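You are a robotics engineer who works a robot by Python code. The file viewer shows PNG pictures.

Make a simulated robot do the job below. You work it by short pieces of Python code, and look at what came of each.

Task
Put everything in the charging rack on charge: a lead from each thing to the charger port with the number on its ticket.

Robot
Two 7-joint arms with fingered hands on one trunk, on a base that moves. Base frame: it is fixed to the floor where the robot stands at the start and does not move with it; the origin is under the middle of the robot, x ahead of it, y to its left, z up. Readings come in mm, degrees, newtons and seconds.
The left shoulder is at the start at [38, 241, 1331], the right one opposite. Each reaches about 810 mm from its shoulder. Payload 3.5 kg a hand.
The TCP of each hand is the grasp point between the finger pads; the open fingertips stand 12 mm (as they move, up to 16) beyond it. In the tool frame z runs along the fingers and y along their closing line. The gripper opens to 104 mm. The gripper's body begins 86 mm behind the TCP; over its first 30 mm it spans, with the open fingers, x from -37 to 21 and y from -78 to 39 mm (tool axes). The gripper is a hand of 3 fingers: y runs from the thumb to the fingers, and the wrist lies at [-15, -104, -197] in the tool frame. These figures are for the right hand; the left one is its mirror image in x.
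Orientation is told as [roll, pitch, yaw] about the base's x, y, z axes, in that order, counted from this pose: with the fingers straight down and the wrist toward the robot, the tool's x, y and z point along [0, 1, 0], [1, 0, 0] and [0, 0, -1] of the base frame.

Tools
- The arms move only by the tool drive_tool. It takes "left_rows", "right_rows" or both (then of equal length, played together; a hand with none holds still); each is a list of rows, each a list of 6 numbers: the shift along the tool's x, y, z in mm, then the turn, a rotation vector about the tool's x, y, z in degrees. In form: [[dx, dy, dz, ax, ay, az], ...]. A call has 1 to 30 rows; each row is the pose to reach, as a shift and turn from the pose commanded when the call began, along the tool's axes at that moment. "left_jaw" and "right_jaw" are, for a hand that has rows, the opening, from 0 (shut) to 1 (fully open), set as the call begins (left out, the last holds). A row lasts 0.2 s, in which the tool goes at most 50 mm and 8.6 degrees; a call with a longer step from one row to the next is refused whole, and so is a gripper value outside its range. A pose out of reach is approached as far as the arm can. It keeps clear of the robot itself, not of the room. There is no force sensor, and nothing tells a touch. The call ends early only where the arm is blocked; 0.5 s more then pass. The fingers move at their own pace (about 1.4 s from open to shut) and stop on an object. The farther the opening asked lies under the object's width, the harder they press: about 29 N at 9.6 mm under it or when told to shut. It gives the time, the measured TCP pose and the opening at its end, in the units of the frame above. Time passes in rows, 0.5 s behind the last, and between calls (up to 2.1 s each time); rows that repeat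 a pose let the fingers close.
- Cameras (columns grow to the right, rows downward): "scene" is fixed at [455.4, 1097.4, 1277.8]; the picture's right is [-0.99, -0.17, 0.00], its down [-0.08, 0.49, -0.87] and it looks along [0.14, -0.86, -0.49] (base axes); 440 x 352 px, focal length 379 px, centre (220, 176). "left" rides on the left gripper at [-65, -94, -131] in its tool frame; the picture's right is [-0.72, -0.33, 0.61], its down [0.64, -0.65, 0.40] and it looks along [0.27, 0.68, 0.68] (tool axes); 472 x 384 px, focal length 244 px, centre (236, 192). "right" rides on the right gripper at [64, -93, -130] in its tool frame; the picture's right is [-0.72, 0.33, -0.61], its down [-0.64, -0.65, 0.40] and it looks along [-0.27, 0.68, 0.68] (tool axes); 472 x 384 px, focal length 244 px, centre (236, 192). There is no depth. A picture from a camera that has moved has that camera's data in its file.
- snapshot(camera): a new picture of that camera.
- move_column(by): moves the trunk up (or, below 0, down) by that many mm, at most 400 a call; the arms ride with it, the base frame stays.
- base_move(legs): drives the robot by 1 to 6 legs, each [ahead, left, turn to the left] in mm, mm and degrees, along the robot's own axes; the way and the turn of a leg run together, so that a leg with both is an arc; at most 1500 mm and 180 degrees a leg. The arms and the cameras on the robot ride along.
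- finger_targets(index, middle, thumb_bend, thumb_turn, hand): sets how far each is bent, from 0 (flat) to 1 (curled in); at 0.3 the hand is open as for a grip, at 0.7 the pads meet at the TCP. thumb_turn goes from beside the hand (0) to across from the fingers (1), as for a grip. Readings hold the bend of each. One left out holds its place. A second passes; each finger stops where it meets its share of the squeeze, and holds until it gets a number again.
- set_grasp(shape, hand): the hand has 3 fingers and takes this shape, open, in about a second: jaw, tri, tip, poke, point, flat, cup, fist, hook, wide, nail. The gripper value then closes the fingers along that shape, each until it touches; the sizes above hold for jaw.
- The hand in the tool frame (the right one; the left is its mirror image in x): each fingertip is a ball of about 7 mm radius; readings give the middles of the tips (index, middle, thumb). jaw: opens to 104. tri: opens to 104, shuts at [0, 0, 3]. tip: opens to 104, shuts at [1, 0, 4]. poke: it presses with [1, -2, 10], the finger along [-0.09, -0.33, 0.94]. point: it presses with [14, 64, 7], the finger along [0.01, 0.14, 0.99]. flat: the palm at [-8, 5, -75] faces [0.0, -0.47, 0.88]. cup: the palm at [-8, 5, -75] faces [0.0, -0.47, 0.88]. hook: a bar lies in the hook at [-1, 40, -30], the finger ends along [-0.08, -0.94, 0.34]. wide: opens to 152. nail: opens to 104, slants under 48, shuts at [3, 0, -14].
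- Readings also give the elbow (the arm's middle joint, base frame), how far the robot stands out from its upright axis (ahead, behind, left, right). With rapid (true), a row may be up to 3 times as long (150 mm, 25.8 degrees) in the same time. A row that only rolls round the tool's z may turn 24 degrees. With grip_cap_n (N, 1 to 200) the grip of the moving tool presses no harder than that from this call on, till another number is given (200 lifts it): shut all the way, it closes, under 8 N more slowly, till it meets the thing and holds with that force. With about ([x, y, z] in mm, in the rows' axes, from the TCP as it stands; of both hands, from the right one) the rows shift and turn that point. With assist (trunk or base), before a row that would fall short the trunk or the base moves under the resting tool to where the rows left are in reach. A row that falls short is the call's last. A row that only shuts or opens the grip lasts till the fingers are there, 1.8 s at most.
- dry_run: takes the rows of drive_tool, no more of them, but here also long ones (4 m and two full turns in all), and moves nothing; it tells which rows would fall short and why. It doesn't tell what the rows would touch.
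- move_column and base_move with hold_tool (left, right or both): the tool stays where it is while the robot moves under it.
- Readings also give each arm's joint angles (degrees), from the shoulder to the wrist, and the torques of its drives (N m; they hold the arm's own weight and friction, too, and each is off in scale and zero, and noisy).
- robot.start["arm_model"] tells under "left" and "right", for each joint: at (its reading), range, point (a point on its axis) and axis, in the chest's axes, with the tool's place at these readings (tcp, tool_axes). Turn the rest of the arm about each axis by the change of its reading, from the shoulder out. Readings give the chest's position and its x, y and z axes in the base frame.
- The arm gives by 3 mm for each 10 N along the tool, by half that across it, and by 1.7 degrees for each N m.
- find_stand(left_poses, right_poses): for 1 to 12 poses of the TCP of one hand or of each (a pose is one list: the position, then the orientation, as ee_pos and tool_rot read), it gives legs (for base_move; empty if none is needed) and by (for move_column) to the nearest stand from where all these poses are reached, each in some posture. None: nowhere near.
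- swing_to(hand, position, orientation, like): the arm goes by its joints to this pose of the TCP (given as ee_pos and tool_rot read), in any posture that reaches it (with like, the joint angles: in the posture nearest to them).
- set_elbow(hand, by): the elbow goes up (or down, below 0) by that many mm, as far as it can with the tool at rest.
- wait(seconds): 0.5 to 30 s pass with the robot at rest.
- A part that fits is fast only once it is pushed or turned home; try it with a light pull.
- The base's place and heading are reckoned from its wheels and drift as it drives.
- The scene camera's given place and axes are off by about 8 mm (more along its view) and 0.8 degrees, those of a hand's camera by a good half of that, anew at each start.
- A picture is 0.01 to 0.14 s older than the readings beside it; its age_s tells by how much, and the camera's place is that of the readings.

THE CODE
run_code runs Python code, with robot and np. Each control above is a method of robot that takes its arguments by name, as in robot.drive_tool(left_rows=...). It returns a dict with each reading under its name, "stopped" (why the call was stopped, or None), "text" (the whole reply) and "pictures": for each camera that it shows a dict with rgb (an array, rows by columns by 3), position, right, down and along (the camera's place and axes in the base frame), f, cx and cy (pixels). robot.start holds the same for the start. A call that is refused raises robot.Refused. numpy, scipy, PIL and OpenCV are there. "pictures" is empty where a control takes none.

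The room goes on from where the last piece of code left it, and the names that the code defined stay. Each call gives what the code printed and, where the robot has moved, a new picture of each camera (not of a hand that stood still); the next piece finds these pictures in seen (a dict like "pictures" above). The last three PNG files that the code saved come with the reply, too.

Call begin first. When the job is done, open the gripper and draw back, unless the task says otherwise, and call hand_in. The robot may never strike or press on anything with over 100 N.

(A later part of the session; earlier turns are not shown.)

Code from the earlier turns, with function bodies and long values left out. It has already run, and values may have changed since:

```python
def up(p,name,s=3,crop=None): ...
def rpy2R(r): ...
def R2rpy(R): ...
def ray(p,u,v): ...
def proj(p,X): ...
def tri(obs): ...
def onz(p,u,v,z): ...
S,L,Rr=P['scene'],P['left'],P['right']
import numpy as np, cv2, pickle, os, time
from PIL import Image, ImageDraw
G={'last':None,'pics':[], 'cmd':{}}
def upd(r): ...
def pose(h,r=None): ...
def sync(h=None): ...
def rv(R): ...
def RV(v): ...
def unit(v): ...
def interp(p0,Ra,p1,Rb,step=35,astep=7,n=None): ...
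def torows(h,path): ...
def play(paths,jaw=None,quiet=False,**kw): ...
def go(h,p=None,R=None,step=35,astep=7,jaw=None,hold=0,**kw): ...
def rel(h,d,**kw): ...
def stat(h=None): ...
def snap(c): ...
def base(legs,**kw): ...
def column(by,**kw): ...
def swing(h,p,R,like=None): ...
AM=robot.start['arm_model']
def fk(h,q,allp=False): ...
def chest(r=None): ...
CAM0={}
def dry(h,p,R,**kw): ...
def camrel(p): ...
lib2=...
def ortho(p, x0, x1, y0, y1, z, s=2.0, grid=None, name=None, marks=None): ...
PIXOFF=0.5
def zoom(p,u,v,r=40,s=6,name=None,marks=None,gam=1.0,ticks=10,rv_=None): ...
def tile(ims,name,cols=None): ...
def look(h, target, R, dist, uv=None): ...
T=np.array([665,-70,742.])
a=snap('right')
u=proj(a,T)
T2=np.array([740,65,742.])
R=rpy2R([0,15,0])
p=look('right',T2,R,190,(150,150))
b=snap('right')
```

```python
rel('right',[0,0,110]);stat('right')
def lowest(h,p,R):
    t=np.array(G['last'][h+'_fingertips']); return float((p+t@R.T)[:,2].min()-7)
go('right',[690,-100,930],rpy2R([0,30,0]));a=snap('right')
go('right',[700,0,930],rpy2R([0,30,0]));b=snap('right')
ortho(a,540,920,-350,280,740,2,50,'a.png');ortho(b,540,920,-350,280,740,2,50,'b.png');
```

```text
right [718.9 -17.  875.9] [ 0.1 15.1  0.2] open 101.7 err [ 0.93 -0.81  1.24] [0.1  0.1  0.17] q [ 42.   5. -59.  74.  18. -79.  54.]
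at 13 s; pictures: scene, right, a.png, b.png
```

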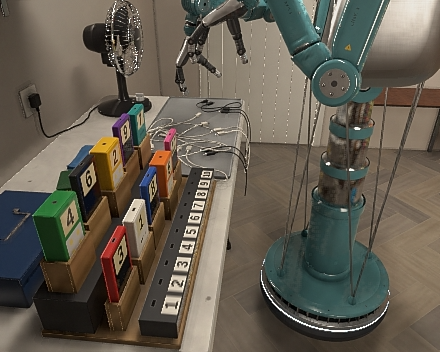

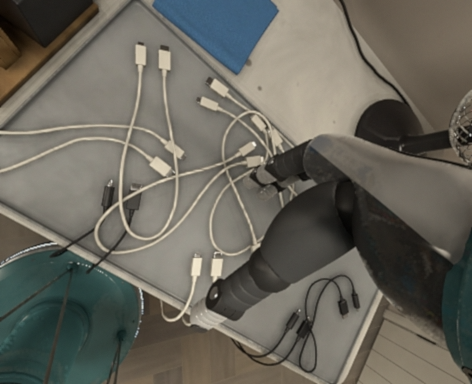

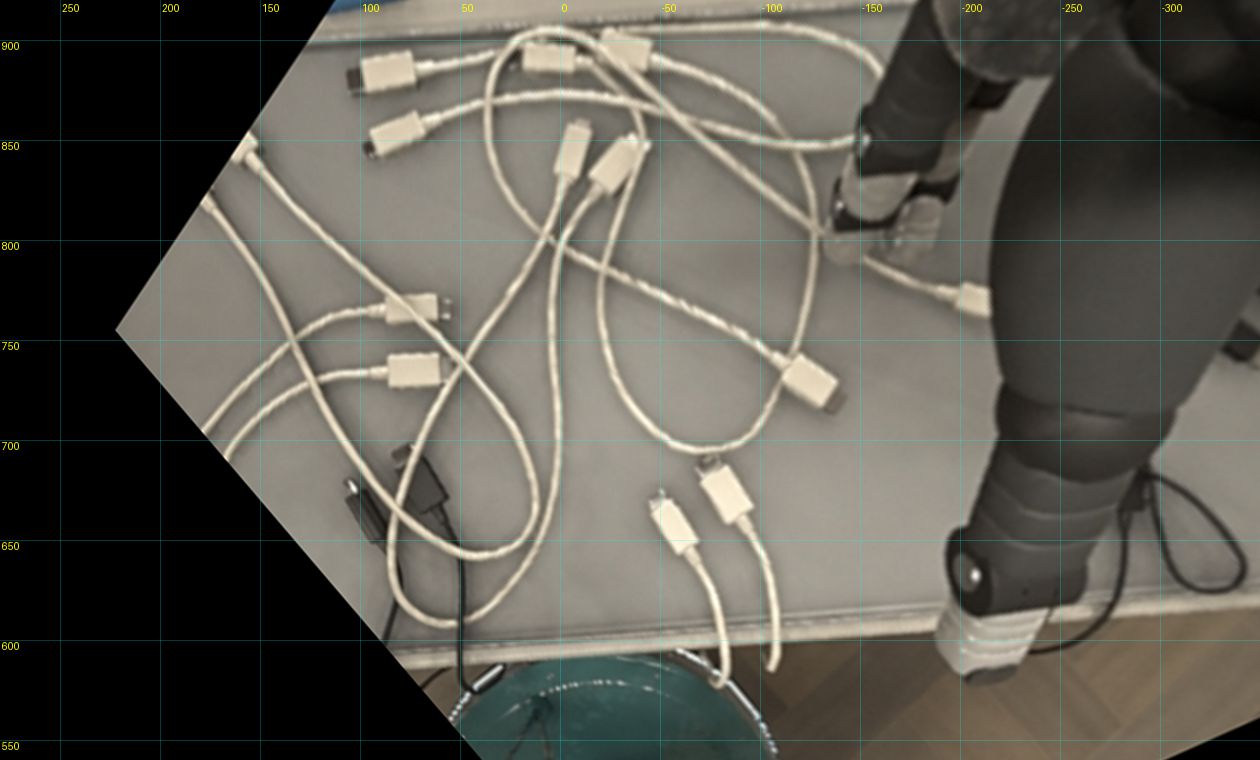

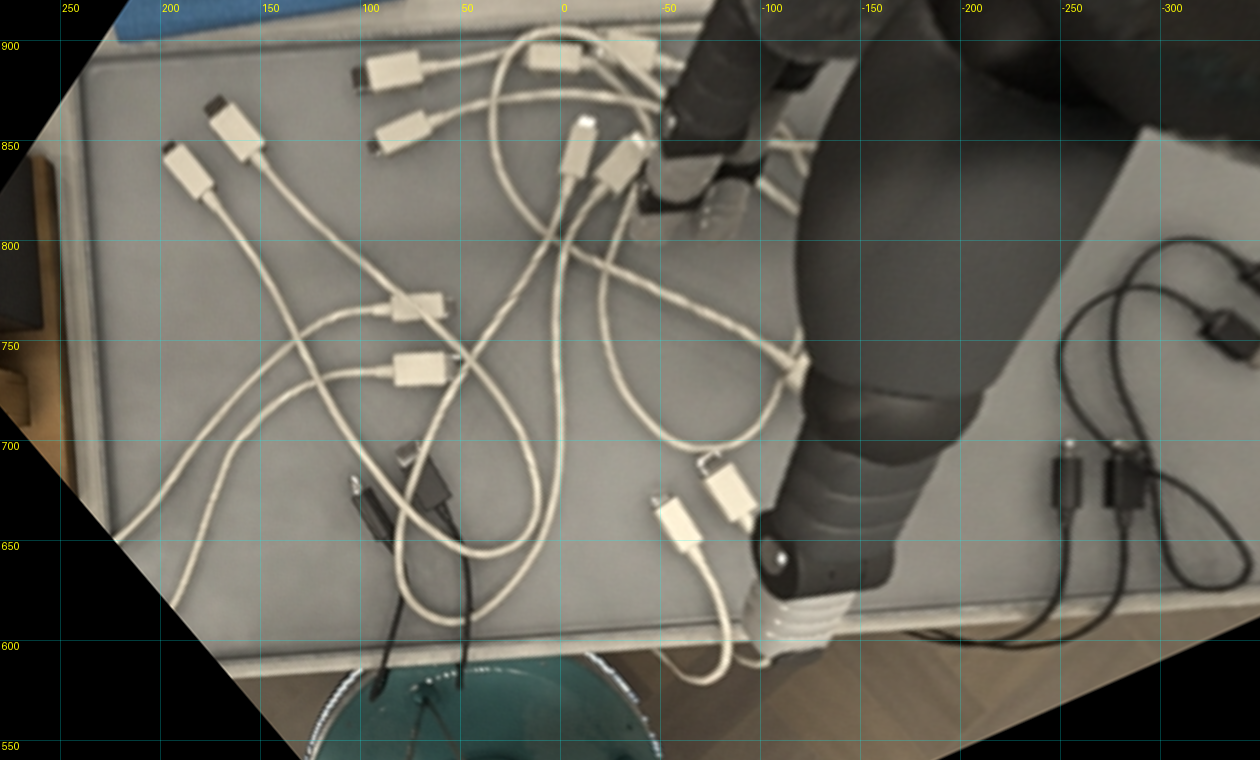

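```python
go('right',[660,-200,1060],rpy2R([0,15,0]))
go('left',[660,200,1060],rpy2R([0,15,0]))
base([[0,470,0]]);stat()
a=snap('left');b=snap('right')
up(a,'a.png',2.5);up(b,'b.png',2.5)
```

```text
left [ 659.3  673.2 1060.5] [-0.2 14.9  0. ] open 103.7 err [0. 0. 0.] [0. 0. 0.] q [  33.   27.  -25.  123.   32. -115.   39.]
right [ 661.3  274.2 1060.7] [ 0.  14.9 -0.1] open 101.7 err [0. 0. 0.] [0. 0. 0.] q [  48.   43.  -46.  122.   47. -102.   56.]
base [248.0, 472.4, -0.2] chest [265.9, 474.1, 1331.1] [0.9988, -0.001, -0.0491] out [497.0, 240.0, 440.0, 504.0] t 18.8
at 19 s; pictures: scene, right, left, a.png, b.png
```

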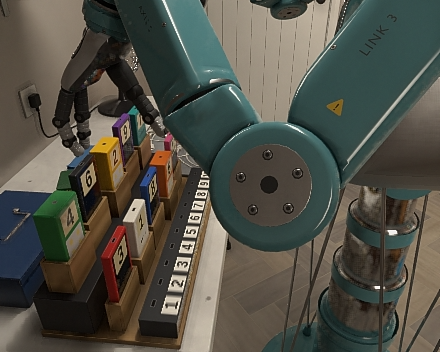

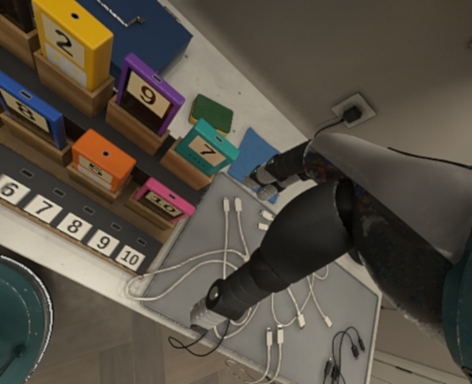

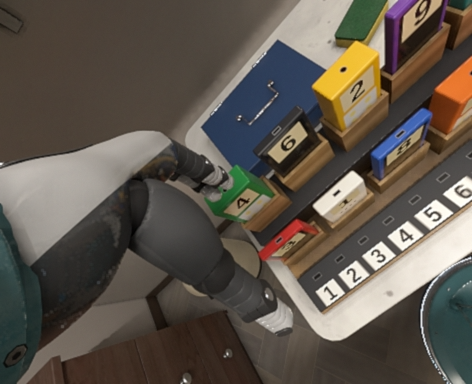

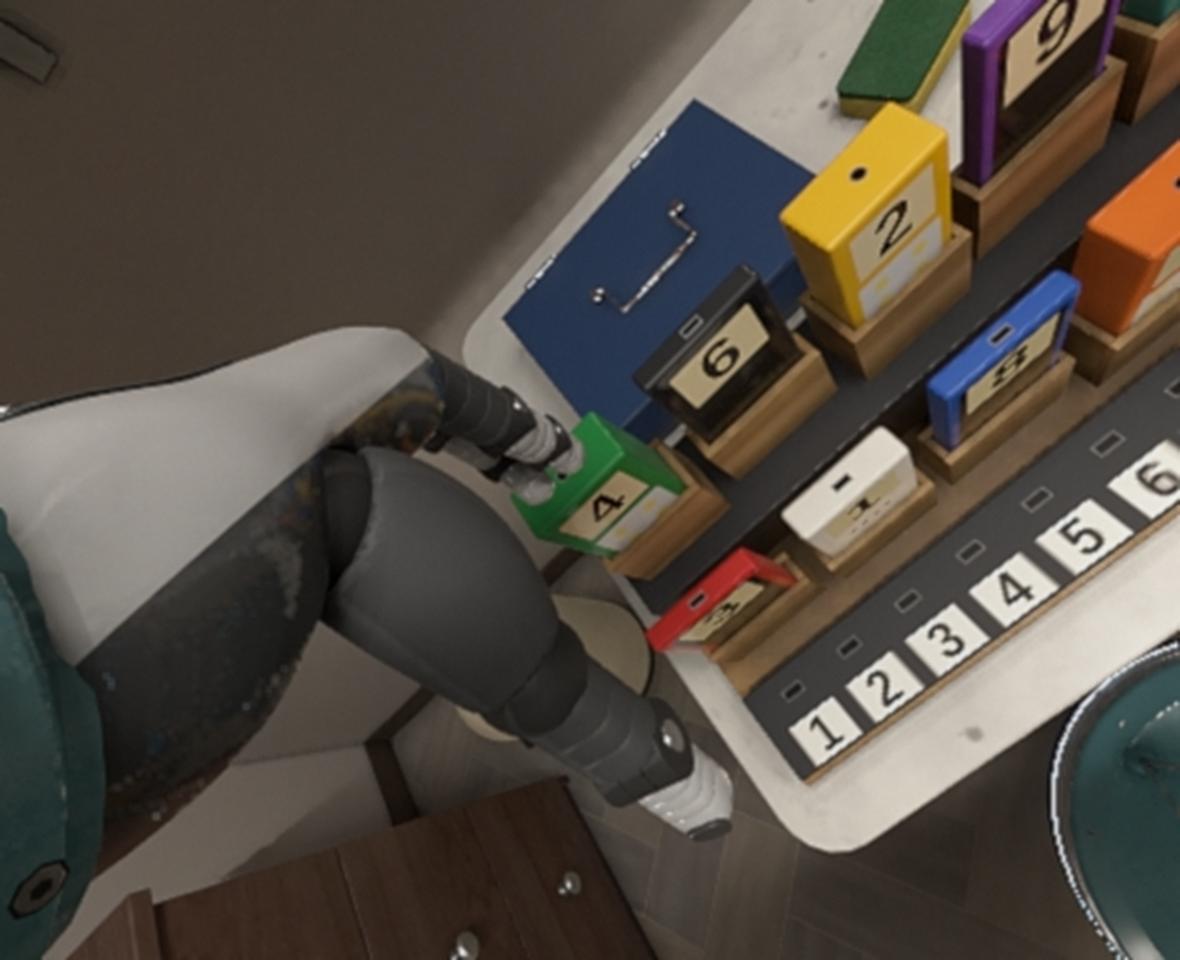

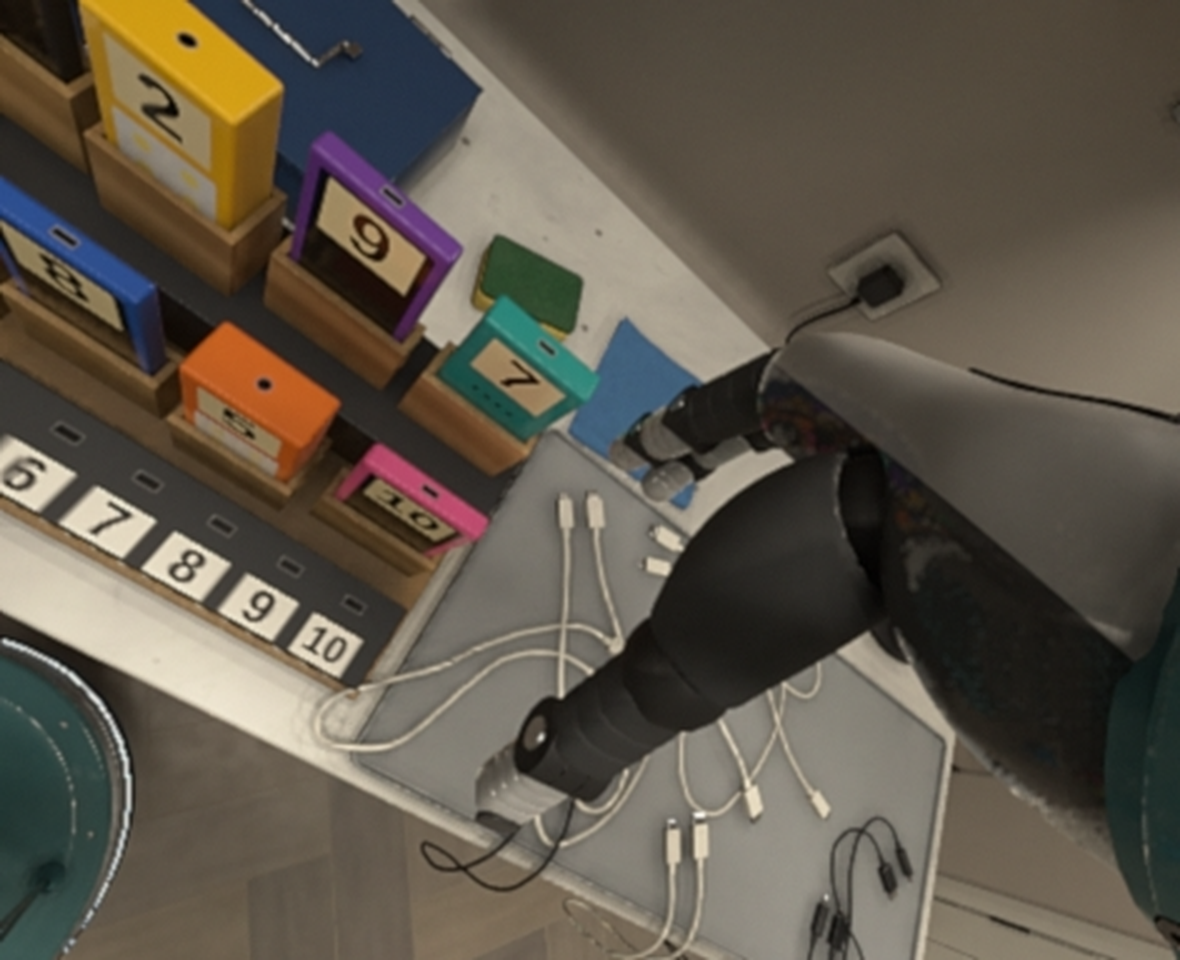

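```python
k=2.5
print('yellow',tri([(a,858/k,173/k),(b,187/k,40/k)]))
print('blue',tri([(a,1002/k,333/k),(b,65/k,236/k)]))
print('p6',tri([(a,1178/k,386/k),(b,67/k,433/k)]))
rk=[a,b]
go('right',[700,120,1060],rpy2R([0,30,0]))
go('left',[700,520,1050],rpy2R([0,30,0]));a=snap('left');stat()
go('left',[700,420,1050],rpy2R([0,30,0]));b=snap('left')
rk+=[a,b]
up(a,'a.png',2.5,crop=(150,0,472,384));up(b,'b.png',2.5,crop=(150,0,472,384))
```

```text
yellow (array([781.33, 506.49, 957.41]), [0.86, 0.96])
blue (array([703.82, 500.86, 894.62]), [1.53, 1.66])
p6 (array([646.  , 455.61, 842.83]), [0.28, 0.26])
left [ 700.1  520.8 1051.5] [ 0.3 30.3  0.1] open 103.7 err [0.1 0.8 1.5] [ 0.26  0.3  -0.05] q [  61.   11.  -56.   87.   49. -108.   57.]
right [ 699.6  121.1 1060. ] [ 0.  29.9 -0.1] open 101.7 err [-0.4  1.1  0. ] [-0.  -0.1 -0.1] q [  52.   52.  -40.   93.   63. -100.   26.]
base [248.0, 472.7, -0.2] chest [266.8, 473.0, 1330.6] [0.9988, -0.0009, -0.0494] out [538.0, 240.0, 348.0, 541.0] t 21.7
at 23 s; pictures: scene, right, left, a.png, b.png
```

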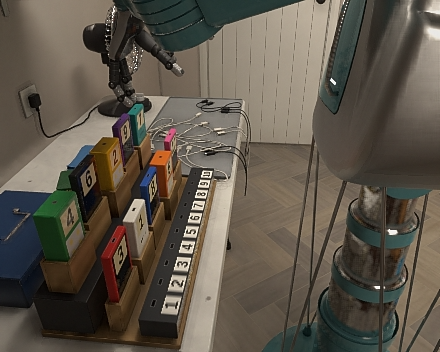

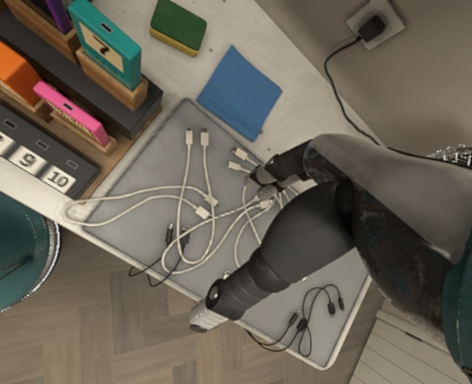

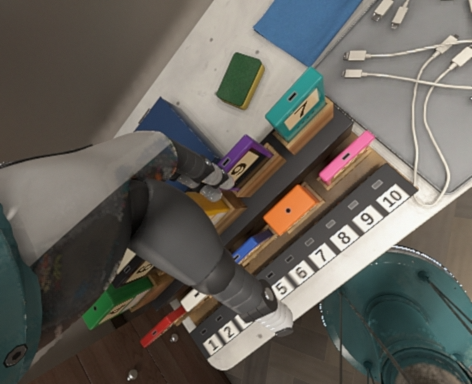

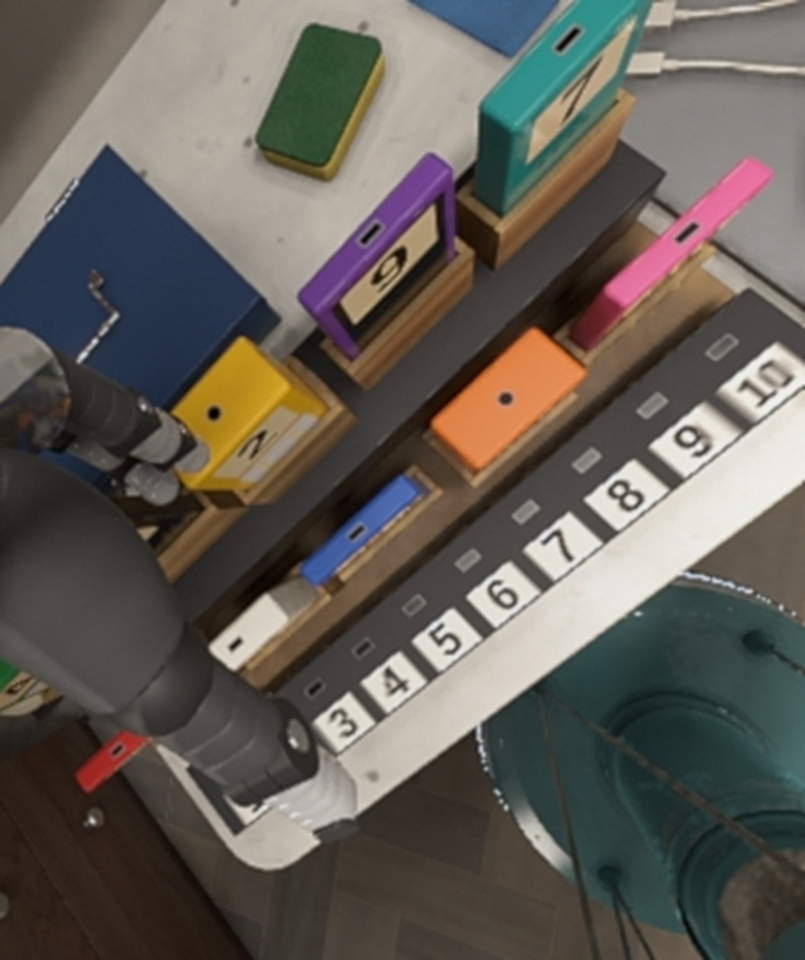

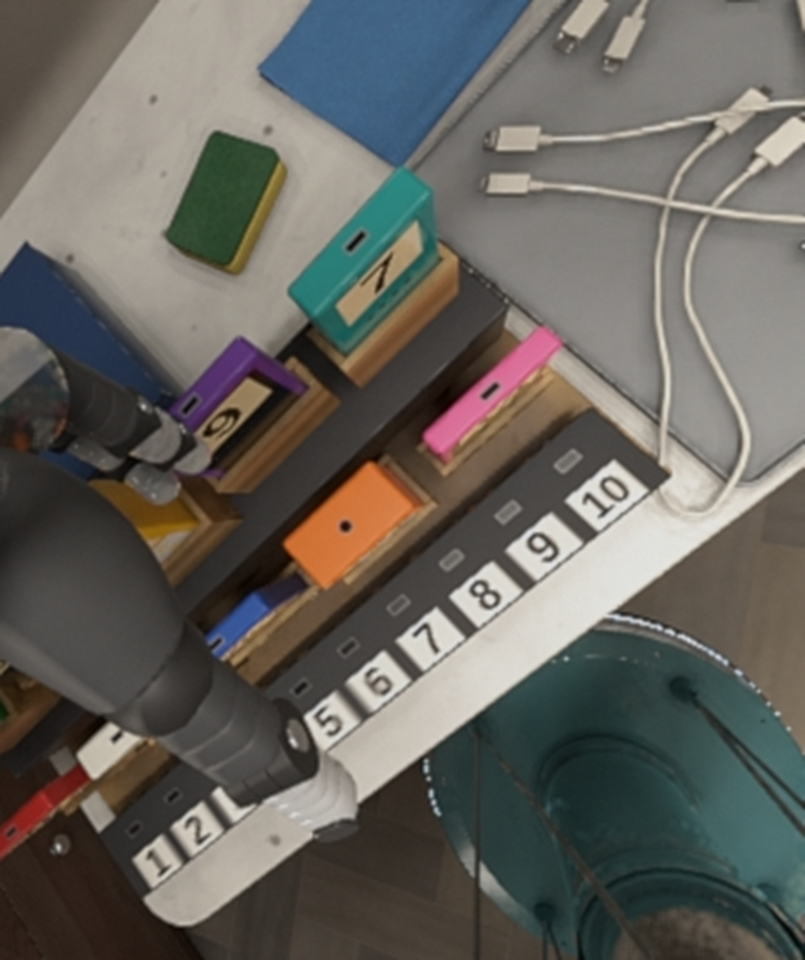

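```python
k=2.5
O={}
def add(n,p,u,v,du=0): O.setdefault(n,[]).append((p,u/k+du,v/k))
A0,B0,A1,A2=rk
for n,u,v in [('d2',858,173),('d6',691,326),('d8',1002,333),('d1',842,484),('d3',698,600),('p1',793,691),('p2',848,647),('p3',907,600),('p4',971,551),('p5',1037,499),('p6',1107,443),('d4',562,473)]: add(n,A0,u,v)
for n,u,v in [('d2',187,40),('d9',393,195),('d7',547,346),('d8',65,236),('d5',264,384),('d10',430,491),('p6',67,433),('p7',147,481),('p8',221,525),('p9',290,567),('p10',353,605)]: add(n,B0,u,v)
for n,u,v in [('d7',568,39),('d9',371,233),('d2',214,413),('d10',686,233),('d5',506,398),('d8',357,532),('d1',236,644),('d3',118,749),('p3',315,688),('p4',363,648),('p5',414,606),('p6',468,560),('p7',526,512),('p8',586,460),('p9',652,406),('p10',722,347)]: add(n,A1,u,v,150)
for n,u,v in [('d7',356,241),('d9',190,405),('d10',490,390),('d5',346,526),('d8',215,642),('d1',117,736),('d3',11,832),('p1',135,829),('p2',172,796),('p5',300,688),('p6',348,648),('p7',398,605),('p8',452,560),('p9',508,512),('p10',568,461)]: add(n,A2,u,v,150)
k=3
for n,u,v in [('d4',164,607),('d6',243,491)]: add(n,S,u,v)
M={}
for n in sorted(O,key=lambda s:(s[0],int(s[1:]))):
    X,e=tri(O[n]);M[n]=X;print(n,X,e)
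```

```text
d1 [694.07 598.63 883.58] [0.35, 0.47, 0.14]
d2 [778.86 507.14 958.89] [0.29, 3.16, 2.66]
d3 [687.88 693.71 895.76] [0.63, 0.68, 0.36]
d4 [757.35 693.59 979.12] [2.77, 2.47]
d5 [707.48 406.39 890.84] [3.59, 2.12, 1.19]
d6 [759.52 604.75 994.45] [3.7, 2.56]
d7 [788.65 318.05 961.9 ] [3.03, 3.49, 1.38]
d8 [701.7  501.64 897.7 ] [0.62, 4.29, 1.63, 0.8]
d9 [782.64 411.6  972.76] [3.9, 2.87, 1.47]
d10 [713.93 312.65 901.24] [3.29, 3.14, 1.12]
p1 [633.19 705.64 783.49] [0.35, 0.3]
p2 [636.81 660.01 784.47] [0.08, 0.09]
p3 [639.74 613.62 783.4 ] [0.43, 0.36]
p4 [642.4  567.44 785.66] [0.08, 0.08]
p5 [645.35 522.13 787.06] [0.02, 0.24, 0.17]
p6 [649.5  475.74 786.23] [0.57, 3.53, 0.96, 0.95]
p7 [652.92 429.46 791.4 ] [3.06, 1.56, 0.75]
p8 [656.17 384.46 791.35] [2.88, 1.63, 1.06]
p9 [659.04 339.33 791.61] [2.96, 1.98, 0.93]
p10 [662.12 294.75 793.43] [2.58, 2.04, 0.87]
at 23 s; pictures: none, as the robot has not moved
```

```python
go('left',[680,640,1090],rpy2R([0,15,0]))
go('right',[660,250,1090],rpy2R([0,15,0]))
def grip(h,o,n=1,**kw):
    c=G['cmd'][h]; return play({h:[c]*n},{h:o},**kw)
ims=[]
for shp in ['tip','nail','tri']:
    upd(robot.set_grasp(shape=shp,hand='right'))
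    for o in [0.45,0.3,0.15,0.0]:
        r=grip('right',o); print(shp,o,r['right_opening'],r['right_bend'],r['right_fingertips'])
        if o in(0.3,0.0): ims.append(zoom(snap('right'),270,230,r=100,s=2,ticks=20))
tile(ims,'a.png',cols=2)
```

```text
tip 0.45 47.0 [0.52, 0.93, 0.52, 1.0] [[1.0, 29.7, 3.6], [-8.9, -4.0, -47.5], [0.0, -31.3, 2.9]]
tip 0.3 30.3 [0.61, 0.94, 0.59, 1.0] [[0.5, 19.5, 3.1], [-9.2, -4.2, -48.3], [-0.3, -18.9, 2.2]]
tip 0.15 14.8 [0.7, 0.94, 0.65, 1.0] [[1.7, 9.6, 3.5], [-9.2, -4.2, -48.3], [1.0, -9.2, 0.9]]
tip 0.0 0.0 [0.7, 0.94, 0.71, 1.0] [[2.1, 3.7, 4.3], [-9.2, -4.2, -48.3], [-0.5, -6.1, 2.1]]
nail 0.45 44.8 [0.62, 0.93, 0.4, 1.0] [[0.8, 29.2, -14.0], [-8.2, -2.4, -47.4], [0.6, -29.4, -14.1]]
nail 0.3 30.8 [0.71, 0.93, 0.5, 1.0] [[1.8, 21.8, -14.4], [-9.0, -3.9, -48.5], [1.2, -23.5, -15.0]]
nail 0.15 15.2 [0.74, 0.94, 0.5, 1.0] [[3.1, 12.3, -15.1], [-8.9, -4.2, -49.6], [3.7, -15.3, -16.1]]
nail 0.0 0.0 [0.76, 0.93, 0.52, 1.0] [[4.5, 4.8, -12.3], [-9.6, -3.7, -47.3], [2.0, -7.1, -14.4]]
tri 0.45 46.2 [0.52, 0.52, 0.52, 1.0] [[9.1, 29.6, 4.4], [-9.2, 30.3, 3.7], [0.5, -30.8, 3.0]]
tri 0.3 29.8 [0.58, 0.59, 0.58, 1.0] [[7.9, 21.7, 4.0], [-9.0, 21.8, 4.2], [-0.1, -20.6, 1.2]]
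tri 0.15 16.2 [0.64, 0.64, 0.64, 1.0] [[9.1, 14.7, 5.2], [-8.7, 14.7, 4.0], [0.4, -15.7, 3.7]]
tri 0.0 0.0 [0.71, 0.71, 0.7, 1.0] [[7.9, 4.2, 3.8], [-8.5, 1.9, 2.3], [0.9, -2.9, 2.2]]
at 45 s; pictures: scene, right, left, a.png
```

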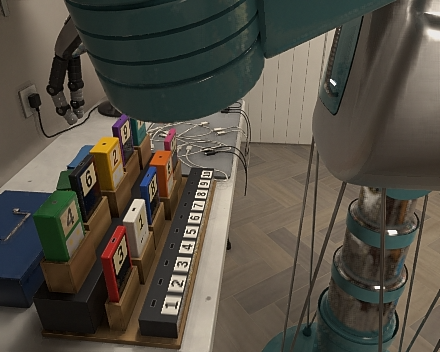

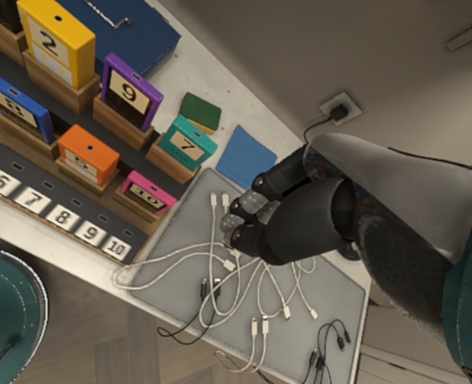

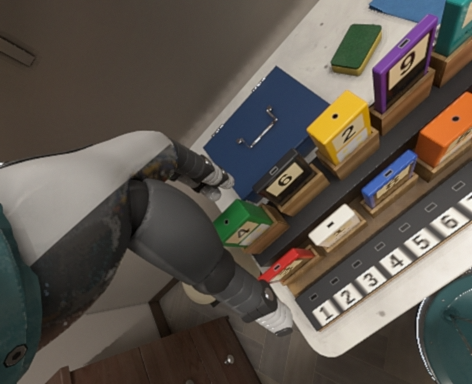

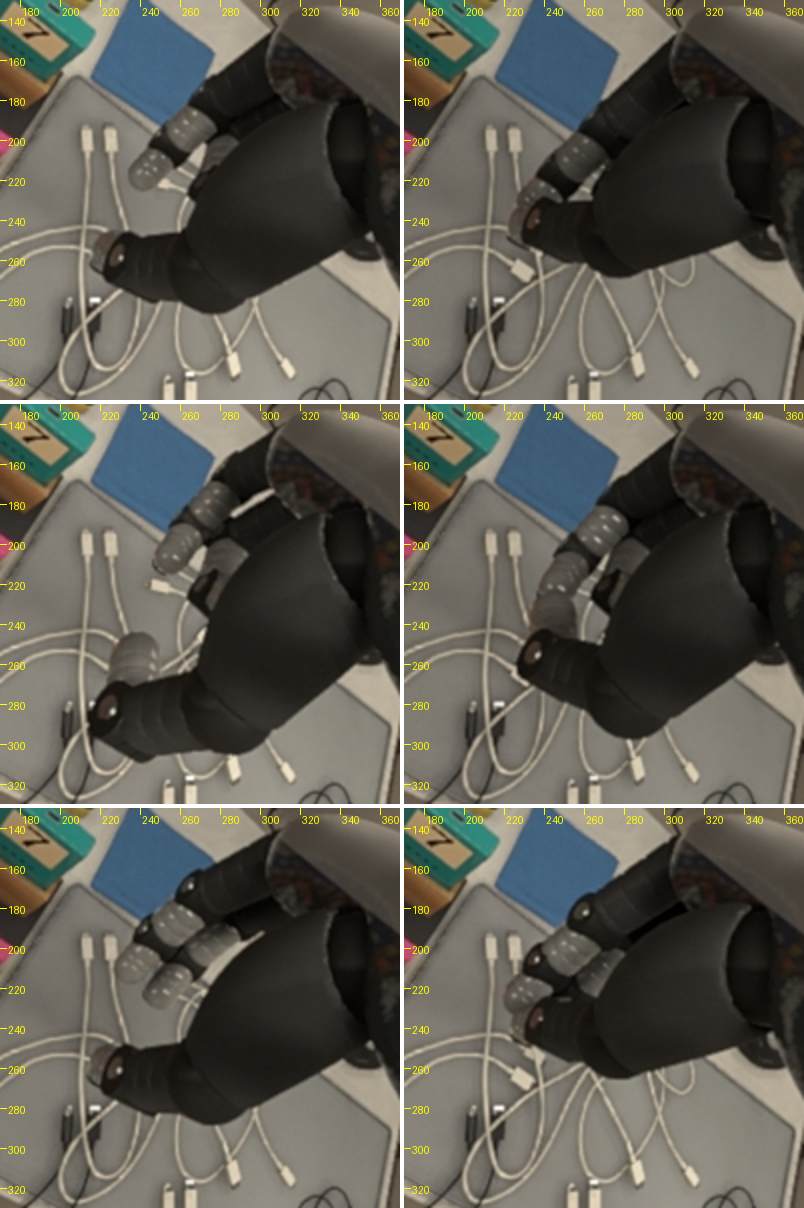

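```python
lib3=r'''
def RB(h,axis,wdir,phi):
    """tool rotation so that plug axis a=(s cos phi,0,sin phi) points along axis, tool y along wdir (s=+1 right, -1 left)"""
    s=1 if h=='right' else -1; f=np.radians(phi)
    a=np.array([s*np.cos(f),0,np.sin(f)]); y=np.array([0,1.,0])
    A=unit(axis); W=unit(np.asarray(wdir,float)-A*(A@np.asarray(wdir,float)))
    return np.array([A,W,np.cross(A,W)]).T@np.array([a,y,np.cross(a,y)])
def hdir(psi): return np.array([np.cos(np.radians(psi)),np.sin(np.radians(psi)),0])
def Rins(h,phi=45,psi=4):
    s=1 if h=='right' else -1
    return RB(h,[0,0,-1],s*hdir(psi+90),phi)
def Rpick(h,psi,phi=45):
    s=1 if h=='right' else -1
    return RB(h,hdir(psi),s*hdir(psi+90),phi)
def ik(h,p,R,q0=None,ch=None,margin=3,w=0.02):
    c,C=ch or chest()
    pc=C.T@(np.asarray(p,float)-c);Rc=C.T@R
    rg=np.array(AM[h]['range']);lo=rg[:,0]+margin;hi=rg[:,1]-margin
    q0=np.clip(np.array(G['last'][h+'_joint angles'] if q0 is None else q0,float),lo+.01,hi-.01);q=q0.copy()
    for it in range(60):
        pp,RR,pts,axs=fk(h,q,True)
        e=np.r_[pc-pp,np.radians(rv(Rc@RR.T))*200]
        if np.linalg.norm(e)<0.3:break
        J=np.array([np.r_[np.cross(a,pp-t),a*200] for a,t in zip(axs,pts)]).T
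        act=np.ones(7)
        for _ in range(3):
            Ja=J*act; dq=Ja.T@np.linalg.solve(Ja@Ja.T+100*np.eye(6),e)
            dq=np.degrees(dq); m=np.abs(dq).max()
            if m>20:dq*=20/m
            bad=((q+dq>hi+1e-6)&(q>=hi-.05))|((q+dq<lo-1e-6)&(q<=lo+.05))
            if not bad.any():break
            act[bad]=0
        q=np.clip(q+dq,lo,hi)
    return q,float(np.linalg.norm(e))
def iks(h,p,R,ch=None,n=12,margin=3):
    rg=np.array(AM[h]['range']);rs=np.random.RandomState(0);out=[]
    for i in range(n):
        q0=np.array([rs.uniform(0,70),rs.uniform(5,70),rs.uniform(-70,30),rs.uniform(30,120),rs.uniform(-100,100),rs.uniform(-90,90),rs.uniform(-150,150)])
        q,e=ik(h,p,R,q0,ch,margin)
        if e<1.5: out.append(q)
    return out
def handpts(h):
    s=1 if h=='right' else -1
    P=[[0,0,-45,22],[-5,35,-45,18],[0,-35,-50,20],[-8,15,-90,30],[-8,-20,-95,32],[-8,-50,-100,32],[-10,-55,-140,42],[-15,-80,-165,48],[-15,-104,-197,55],[64,-93,-130,24],[35,-85,-140,24]]
    P=np.array(P,float);P[:,0]*=s
    t=np.array(G['last'][h+'_fingertips'],float)
    return np.vstack([P,np.c_[t,[7,7,7]]])
RK={'o':np.array([633.5,705.5,0]),'psi':4.0}   # port 1; w axis = hdir(psi), u axis (to port 10) = -hdir(psi+90)
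def torack(X):
    d=np.asarray(X,float)-RK['o']; return np.stack([d@hdir(RK['psi']),-d@hdir(RK['psi']+90),d[...,2]],-1)
def fromrack(w,u,z): return RK['o']+w*hdir(RK['psi'])-u*hdir(RK['psi']+90)+np.array([0,0,z])
BOX={'table':([-80,-80,690],[560,1250,737]),'charger':([-55,-30,737],[14,445,792]),'front':([34,-30,737],[76,440,903]),'back':([108,-30,737],[160,440,977]),'step':([80,-30,737],[175,450,830]),'fan':([230,880,737],[520,1200,1260]),'wall':([560,-2000,0],[900,3000,3000])}
def clear(h,p,R,skip=(),tips=True):
    P=handpts(h)
    if not tips:P=P[:-3]
    X=torack(np.asarray(p)+P[:,:3]@R.T);best=(1e9,None)
    for n,(lo,hi) in BOX.items():
        if n in skip: continue
        d=np.linalg.norm(np.maximum(np.maximum(np.array(lo)-X,X-np.array(hi)),0),axis=1)-P[:,3]
        if d.min()<best[0]:best=(round(float(d.min()),1),n,int(d.argmin()))
    return best
def hh(pl,Rl,pr,Rr_):
    A=handpts('left');B=handpts('right')
    XA=pl+A[:,:3]@Rl.T;XB=pr+B[:,:3]@Rr_.T
    return float((np.linalg.norm(XA[:,None]-XB[None],axis=-1)-A[:,3][:,None]-B[:,3][None]).min())
def safe(h,p=None,R=None,mn=15,**kw):
    p0,Ra=G['cmd'][h]; p=p0 if p is None else np.asarray(p,float);R=Ra if R is None else R
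    c=min((clear(h,a,b) for a,b in interp(p0,Ra,p,R,15,5)),key=lambda t:t[0])
    if c[0]<mn and c[0]<clear(h,p0,Ra)[0]-1: raise Exception('clearance %s'%(c,))
    return go(h,p,R,**kw)
'''
open('/workdir/lib3.py','w').write(lib3); exec(lib3)
c,C=chest()
for bx in (100,175,250):
  for dz in (0,-120):
    ch=(np.array([bx+17,470,1331+dz]),C); s=''
    for nm,T in [('p1',[633,705,802]),('p5',[645,520,802]),('p10',[662,295,802]),('d3',[688,694,915]),('d8',[702,500,915]),('d4',[765,700,980]),('d2',[779,507,975]),('d7',[789,318,978])]:
        q=iks('right',T,Rins('right',50),ch,6,8)
        s+=' %s:%d'%(nm,len(q))
    print(bx,dz,s)
for q in iks('right',[645,520,802],Rins('right',50),(np.array([200,470,1280.]),C),8,8):print(q)
for psi in range(-180,180,30):
    q=iks('right',[720,-60,745],Rpick('right',psi,45),(np.array([280,0,1230.]),C),8,8);print(psi,len(q),np.round(q[0]) if q else '')
```

```text
100 0  p1:0 p5:4 p10:4 d3:0 d8:4 d4:0 d2:0 d7:4
100 -120  p1:0 p5:4 p10:4 d3:0 d8:4 d4:0 d2:4 d7:4
175 0  p1:0 p5:4 p10:4 d3:0 d8:4 d4:0 d2:4 d7:4
175 -120  p1:0 p5:4 p10:4 d3:3 d8:4 d4:0 d2:4 d7:4
250 0  p1:0 p5:4 p10:4 d3:3 d8:4 d4:0 d2:4 d7:4
250 -120  p1:4 p5:4 p10:4 d3:3 d8:4 d4:3 d2:4 d7:4
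[ 42.27  15.95 -81.44  79.74  19.72 -26.   -25.54]
[  78.03    2.47 -139.     79.73  -23.81  -28.17   73.92]
[   8.52  -14.32  -17.09   79.74   24.64  -49.07 -103.16]
[ 31.56  12.82 -64.88  79.77  26.52 -30.7  -48.19]
[ 13.08  -4.12 -30.66  79.74  27.9  -43.72 -88.27]
[ 10.89  -8.3  -24.87  79.71  26.76 -46.05 -94.71]
-180 0 
-150 0 
-120 0 
-90 0 
-60 0 
-30 0 
0 0 
30 0 
60 0 
90 0 
120 0 
150 0
at 45 s; pictures: none, as the robot has not moved
```

```python
lib3=lib3.replace("return RB(h,hdir(psi),s*hdir(psi+90),phi)","return RB(h,hdir(psi),-s*hdir(psi+90),phi)")
open('/workdir/lib3.py','w').write(lib3); exec(lib3)
print(R2rpy(Rpick('right',90,45)),R2rpy(Rpick('left',-90,45)),R2rpy(Rins('right',45)),R2rpy(Rins('left',45)))
for psi in range(-180,180,30):
    s=''
    for T in ([720,-240,745],[720,-60,745],[720,100,745],[850,-240,745]):
        q=iks('right',T,Rpick('right',psi,45),(np.array([300,0,1230.]),C),6,8);s+=' | %d %s'%(len(q),np.round(q[0]).astype(int) if q else '')
    print(psi,s)
```

```text
[45.  0. -0.] [-45.   0.   0.] [-45.   0.  94.] [ 45.   0. -86.]
-180  | 0  | 0  | 0  | 0 
-150  | 0  | 0  | 0  | 0 
-120  | 0  | 0  | 0  | 0 
-90  | 0  | 0  | 0  | 0 
-60  | 4 [ 38 -15 -17  29 137 105  12] | 0  | 0  | 0 
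-30  | 6 [ 10 -14 -14  70 113  89 -21] | 0  | 0  | 0 
0  | 6 [ -7 -14  -6  91 113  55 -48] | 6 [ 10 -15 -41  65 118  85 -23] | 0  | 6 [ 20 -14   2  60 110  52 -43]
30  | 6 [-13 -10   7 100 -23 -29  77] | 6 [ -8 -14 -23  87 -65 -45 122] | 0  | 6 [ 13 -11  13  74 -27 -27  76]
60  | 6 [ -9   3  12  96  40 -37  15] | 5 [-10 -12  -8  94  -2 -28  45] | 5 [  2 -15 -34  73 -49 -34 105] | 6 [ 17   3  12  67  38 -35  11]
90  | 5 [  8  41 -27  78  99 -30 -13] | 6 [  5  13 -21  86  47 -35  16] | 5 [  8 -10 -25  73  20 -31  26] | 5 [ 40  23 -30  31 106 -43 -34]
120  | 4 [ 35  38 -52  47 125 -59 -48] | 5 [ 31  24 -50  64  99 -43 -23] | 5 [ 32   1 -46  52  77 -38 -12] | 0 
150  | 0  | 0  | 0  | 0
at 45 s; pictures: none, as the robot has not moved
```

```python
for h in ('right','left'):
    upd(robot.set_grasp(shape='tip',hand=h)); grip(h,0.3)
def dryp(h,p,R):
    p0,Ra=G['cmd'][h]
    path=interp(p0,Ra,np.asarray(p,float),R,40,8)
    r=robot.dry_run(**{h+'_rows':torows(h,path[:30])}); return r['text'].split('\n')[0][:400]
print(dryp('right',[680,330,1030],Rins('right',55)),clear('right',[680,330,1030],Rins('right',55)))
print(dryp('left',[680,620,1030],Rins('left',55)),clear('left',[680,620,1030],Rins('left',55)))
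print(onz(S,343,166,0),onz(S,349,150,0),onz(S,300,146,0))
safe('right',[680,330,1030],Rins('right',55));safe('left',[680,620,1030],Rins('left',55));stat()
print(G['last']['left_elbow'],G['last']['right_elbow'])
```

```text
every row is in reach (91.9, 'back', 11)
every row is in reach (75.3, 'back', 11)
[  -18.34 -1414.51     0.  ] [  -94.37 -1695.54    -0.  ] [  280.31 -1707.15     0.  ]
left [ 679.8  621.  1031.3] [ 35.1   0.1 -86. ] open 32.5 err [-0.2  1.   1.3] [ 0.11 -0.09 -0.  ] q [ 66.  60. -87. 126.  42. -37. -17.]
right [ 680.2  330.2 1029.9] [-34.8   0.   93.9] open 31.6 err [ 0.2  0.2 -0.1] [-0.01  0.2  -0.1 ] q [ 46.  57. -62. 123.  61. -43. -46.]
base [248.0, 472.7, -0.2] chest [266.6, 473.0, 1331.4] [0.9988, -0.001, -0.0488] out [448.0, 240.0, 549.0, 551.0] t 57.0
[443.2, 962.3, 1251.0] [423.9, -6.1, 1205.6]
at 57 s; pictures: scene, right, left
```

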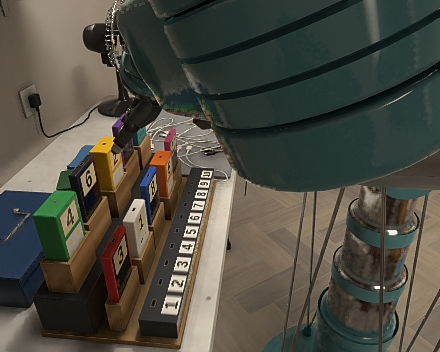

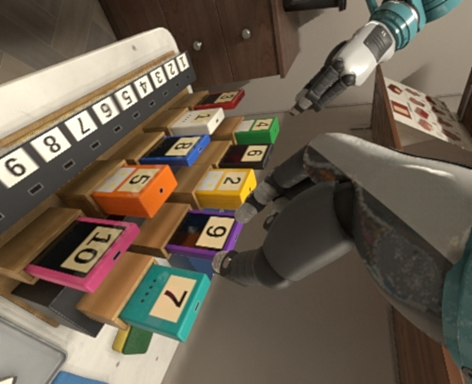

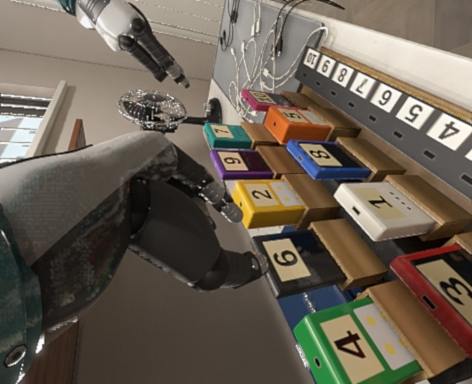

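```python
def snapc(h):
    p=snap(h); p['cmd']=G['cmd'][h]; p['q']=G['last'][h+'_joint angles']; return p
cal=[]
def visit(h,lst):
    for p,R in lst:
        t=dryp(h,p,R)
        if not t.startswith('every'): print('skip',p,t[:150]);continue
        o='left' if h=='right' else 'right'
        d=hh(*( (np.array(p,float),R)+G['cmd']['right'] if h=='left' else G['cmd']['left']+(np.array(p,float),R)))
        if d<40: print('hands',p,d);continue
        safe(h,p,R,mn=20); cal.append(snapc(h))
safe('left',[680,760,1060],Rins('left',55))
h='right'
visit(h,[([680,330,1030],Rins(h,55)),([740,350,1020],Rins(h,65)),([760,480,1020],Rins(h,75)),([700,520,990],Rins(h,60,-10)),([660,450,950],Rins(h,55,-20)),([630,400,900],Rins(h,50,4)),([620,480,860],Rins(h,55,4)),([620,340,860],Rins(h,60,-15)),([640,330,940],Rins(h,70,-30)),
  ([700,330,1020],rpy2R([-15,15,45])),([720,400,1020],rpy2R([0,25,15])),([700,300,1010],rpy2R([0,25,0])),([720,200,1030],rpy2R([20,15,0])),([700,380,1010],rpy2R([15,20,-20])),([680,180,1050],Rins(h,60))])
print(len(cal));stat()
```

```text
15
left [ 678.9  760.3 1061. ] [ 35.1  -0.1 -85.9] open 32.5 err [-1.1  0.3  1. ] [-0.09 -0.11  0.1 ] q [ 74.  83. -91. 122.  91. -27. -67.]
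right [ 680.6  180.  1050.2] [-30.2   0.1  93.9] open 31.7 err [0.6 0.  0.2] [-0.09 -0.21 -0.1 ] q [ 43.  77. -54. 113. 105. -43. -86.]
base [248.0, 472.7, -0.2] chest [265.9, 474.1, 1331.4] [0.9988, -0.001, -0.049] out [448.0, 240.0, 600.0, 599.0] t 78.8
at 79 s; pictures: scene, right, left
```

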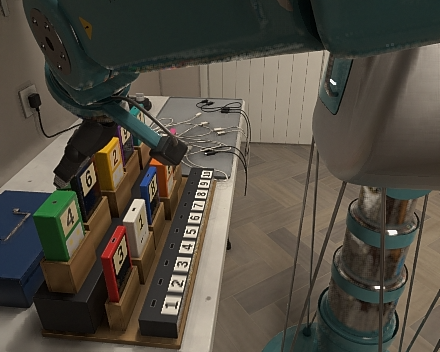

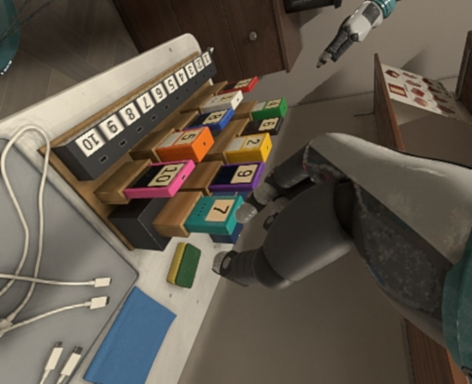

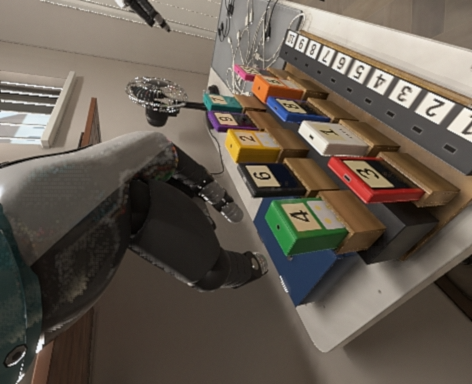

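```python
h='left'
visit(h,[([680,660,1030],Rins(h,55)),([740,640,1020],Rins(h,65)),([760,520,1020],Rins(h,75)),([700,480,990],Rins(h,60,18)),([660,550,950],Rins(h,55,28)),([620,600,900],Rins(h,50,4)),([610,520,860],Rins(h,55,4)),([610,660,860],Rins(h,60,23)),([630,670,940],Rins(h,70,38)),
  ([690,670,1020],rpy2R([15,15,-40])),([720,600,1020],rpy2R([0,25,-10])),([690,700,1010],rpy2R([0,25,0])),([700,780,1030],rpy2R([-20,15,0])),([700,620,1010],rpy2R([-15,20,20])),([670,720,1050],Rins(h,60))])
print(len(cal));stat()
def patch(p,X,hw=15,hu=15,s=4):
    w=hw-(np.arange(2*hw*s)+.5)/s;u=-hu+(np.arange(2*hu*s)+.5)/s
    PP=np.asarray(X)+w[:,None,None]*hdir(RK['psi'])-u[None,:,None]*hdir(RK['psi']+90)
    uv=proj(p,PP)-PIXOFF
    return cv2.remap(np.asarray(p['rgb']).astype(np.uint8),uv[...,0].astype(np.float32),uv[...,1].astype(np.float32),cv2.INTER_CUBIC)
M['d4']=np.array([765,692,960.]);M['d6']=np.array([771,599,972.])
names=['d3','d1','d8','d5','d10','d4','d6','d2','d9','d7','p1','p3','p5','p7','p9']
ims=[]
for n in names:
    sc=[]
    for p in cal:
        u=proj(p,M[n]);d=p['position']-M[n];D=np.linalg.norm(d)
        uu=u[0] if p['cam']=='right' else 472-u[0]
        if 10<uu<205 and 10<u[1]<374 and -d@p['along']>0: sc.append((D/(d[2]/D)**.5,p))
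    sc.sort(key=lambda t:t[0])
    ims+=[patch(p,M[n],12,14,4) for _,p in sc[:3]]+[np.zeros((4,4,3),np.uint8)]*(3-len(sc[:3]))
tile(ims,'a.png',9)
```

```text
30
left [ 670.9  719.1 1050.9] [ 30.   -0.2 -85.8] open 32.5 err [ 0.9 -0.9  0.9] [-0.2  -0.01  0.2 ] q [  86.   77. -103.  124.   82.  -28.  -50.]
right [ 680.8  180.5 1050.4] [-30.3   0.1  93.8] open 31.7 err [0.8 0.5 0.4] [-0.08 -0.31 -0.2 ] q [ 43.  77. -54. 113. 105. -43. -85.]
base [248.0, 472.7, -0.2] chest [266.1, 474.1, 1330.7] [0.9988, -0.001, -0.0492] out [448.0, 240.0, 595.0, 598.0] t 99.3
at 99 s; pictures: scene, left, a.png
```

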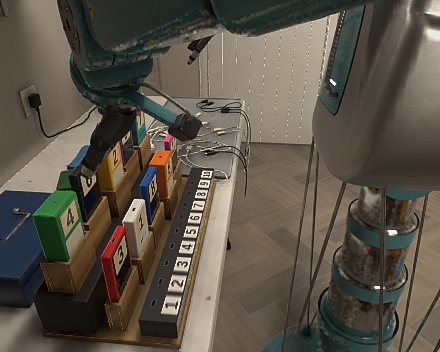

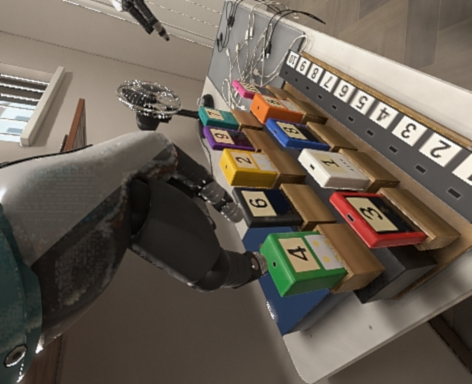

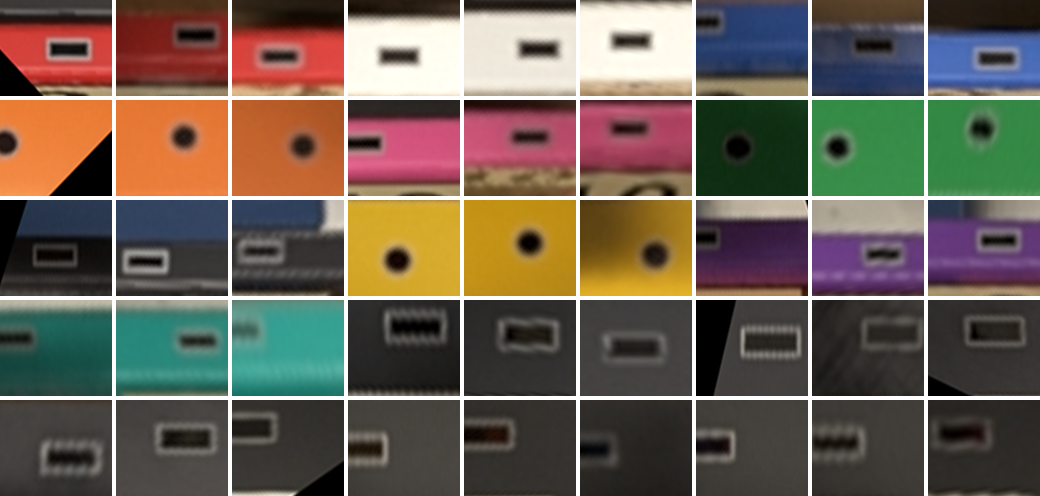

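```python
def camR(p): return np.array([p['right'],p['down'],p['along']]).T
for h in ('right','left'):
    ps=[p for p in cal if p['cam']==h]
    a=np.array([p['cmd'][1].T@(p['position']-p['cmd'][0]) for p in ps]); b=np.array([p['cmd'][1].T@(p['tcp'][0]-p['cmd'][0]) for p in ps])
    ar=np.array([rv(p['cmd'][1].T@camR(p)@CAM0[h][1].T) for p in ps]); br=np.array([rv(p['cmd'][1].T@p['tcp'][1]) for p in ps])
    print(h,'cam',a.mean(0),a.std(0),ar.mean(0),ar.std(0),'\n tcp',b.mean(0),b.std(0),br.mean(0),br.std(0),'corr',[np.corrcoef(a[:,i],b[:,i])[0,1].round(2) for i in range(3)])
lib4=r'''
def camR(p): return np.array([p['right'],p['down'],p['along']]).T
def patch(p,X,hw=15,hu=15,s=4):
    w=hw-(np.arange(int(2*hw*s))+.5)/s;u=-hu+(np.arange(int(2*hu*s))+.5)/s
    PP=np.asarray(X)+w[:,None,None]*hdir(RK['psi'])-u[None,:,None]*hdir(RK['psi']+90)
    uv=proj(p,PP)-PIXOFF
    return cv2.remap(np.asarray(p['rgb']).astype(np.uint8),uv[...,0].astype(np.float32),uv[...,1].astype(np.float32),cv2.INTER_CUBIC)
ROUND=('d2','d4','d5')
def templ(n,s=4):
    hw,hu=(5.5,9.5) if n[0]=='p' else ((6,6) if n in ROUND else (4,7.5))
    w=hw-(np.arange(int(2*hw*s))+.5)/s;u=-hu+(np.arange(int(2*hu*s))+.5)/s
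    W,U=np.meshgrid(w,u,indexing='ij')
    if n in ROUND: r=np.hypot(W,U);inn=r<3;out=r<4
    elif n[0]=='p': inn=(abs(W)<2.6)&(abs(U)<6.4);out=(abs(W)<3.7)&(abs(U)<7.5)
    else: inn=(abs(W)<1.65)&(abs(U)<4.6);out=(abs(W)<2.7)&(abs(U)<5.7)
    rim=(out&~inn)*1.0
    T=(rim-0.4*inn) if (n[0]=='p' or n=='d6') else (0.25*rim*(n!='d1')-inn)
    return cv2.GaussianBlur(T.astype(np.float32),(0,0),0.7*s),hw,hu
def detect(p,n,X,srch=12,s=4):
    u=proj(p,X);d=p['position']-X;D=np.linalg.norm(d)
    if -d@p['along']<=0 or not(6<u[0]<466 and 6<u[1]<378) or d[2]/D<0.25 or D>520: return None
    T,hw,hu=templ(n,s)
    I=patch(p,X,hw+srch,hu+srch,s).astype(np.float32)
    I=I.max(2)*.5+I.mean(2)*.5
    I=cv2.GaussianBlur(I,(0,0),0.3*s)
    r=cv2.matchTemplate(I,T,cv2.TM_CCOEFF_NORMED)
    sd=cv2.matchTemplate(I,(T-T.mean())/((T-T.mean())**2).sum(),cv2.TM_CCORR)
    r=r*np.clip(sd/25,0,1)
    i,j=np.unravel_index(r.argmax(),r.shape)
    if not(0<i<r.shape[0]-1 and 0<j<r.shape[1]-1): return None
    di=.5*(r[i-1,j]-r[i+1,j])/(r[i-1,j]-2*r[i,j]+r[i+1,j]-1e-9);dj=.5*(r[i,j-1]-r[i,j+1])/(r[i,j-1]-2*r[i,j]+r[i,j+1]-1e-9)
    dw=srch-(i+di)/s;du=(j+dj)/s-srch
    Y=X+dw*hdir(RK['psi'])-du*hdir(RK['psi']+90)
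    return proj(p,Y),float(r[i,j]),Y
def avgpose(lst,w):
    w=np.array(w,float)/sum(w);R_=lst[0][1]
    return sum(a*l[0] for a,l in zip(w,lst)),R_@RV(sum(a*rv(R_.T@l[1]) for a,l in zip(w,lst)))
def withcam(p,tp,tR,mount):
    q=dict(p);Rc=tR@mount[1];q['position']=tp+tR@mount[0];q['right'],q['down'],q['along']=Rc.T;q['T']=(tp,tR);return q
'''
open('/workdir/lib4.py','w').write(lib4); exec(lib4)
```

```text
right cam [  64.52  -93.12 -130.83] [0.63 0.77 0.78] [-0.2  -0.09  0.01] [0.16 0.17 0.13] 
 tcp [ 0.39  0.23 -0.91] [0.78 0.85 0.71] [ 0.01  0.07 -0.01] [0.16 0.15 0.11] corr [np.float64(0.2), np.float64(0.38), np.float64(0.42)]
left cam [ -63.83  -92.53 -131.96] [1.74 0.99 0.94] [ 0.13  0.   -0.04] [0.18 0.14 0.15] 
 tcp [ 0.41  0.08 -0.5 ] [0.87 0.8  0.66] [ 0.1  -0.03 -0.09] [0.23 0.11 0.18] corr [np.float64(0.38), np.float64(0.2), np.float64(0.18)]
at 99 s; pictures: none, as the robot has not moved
```

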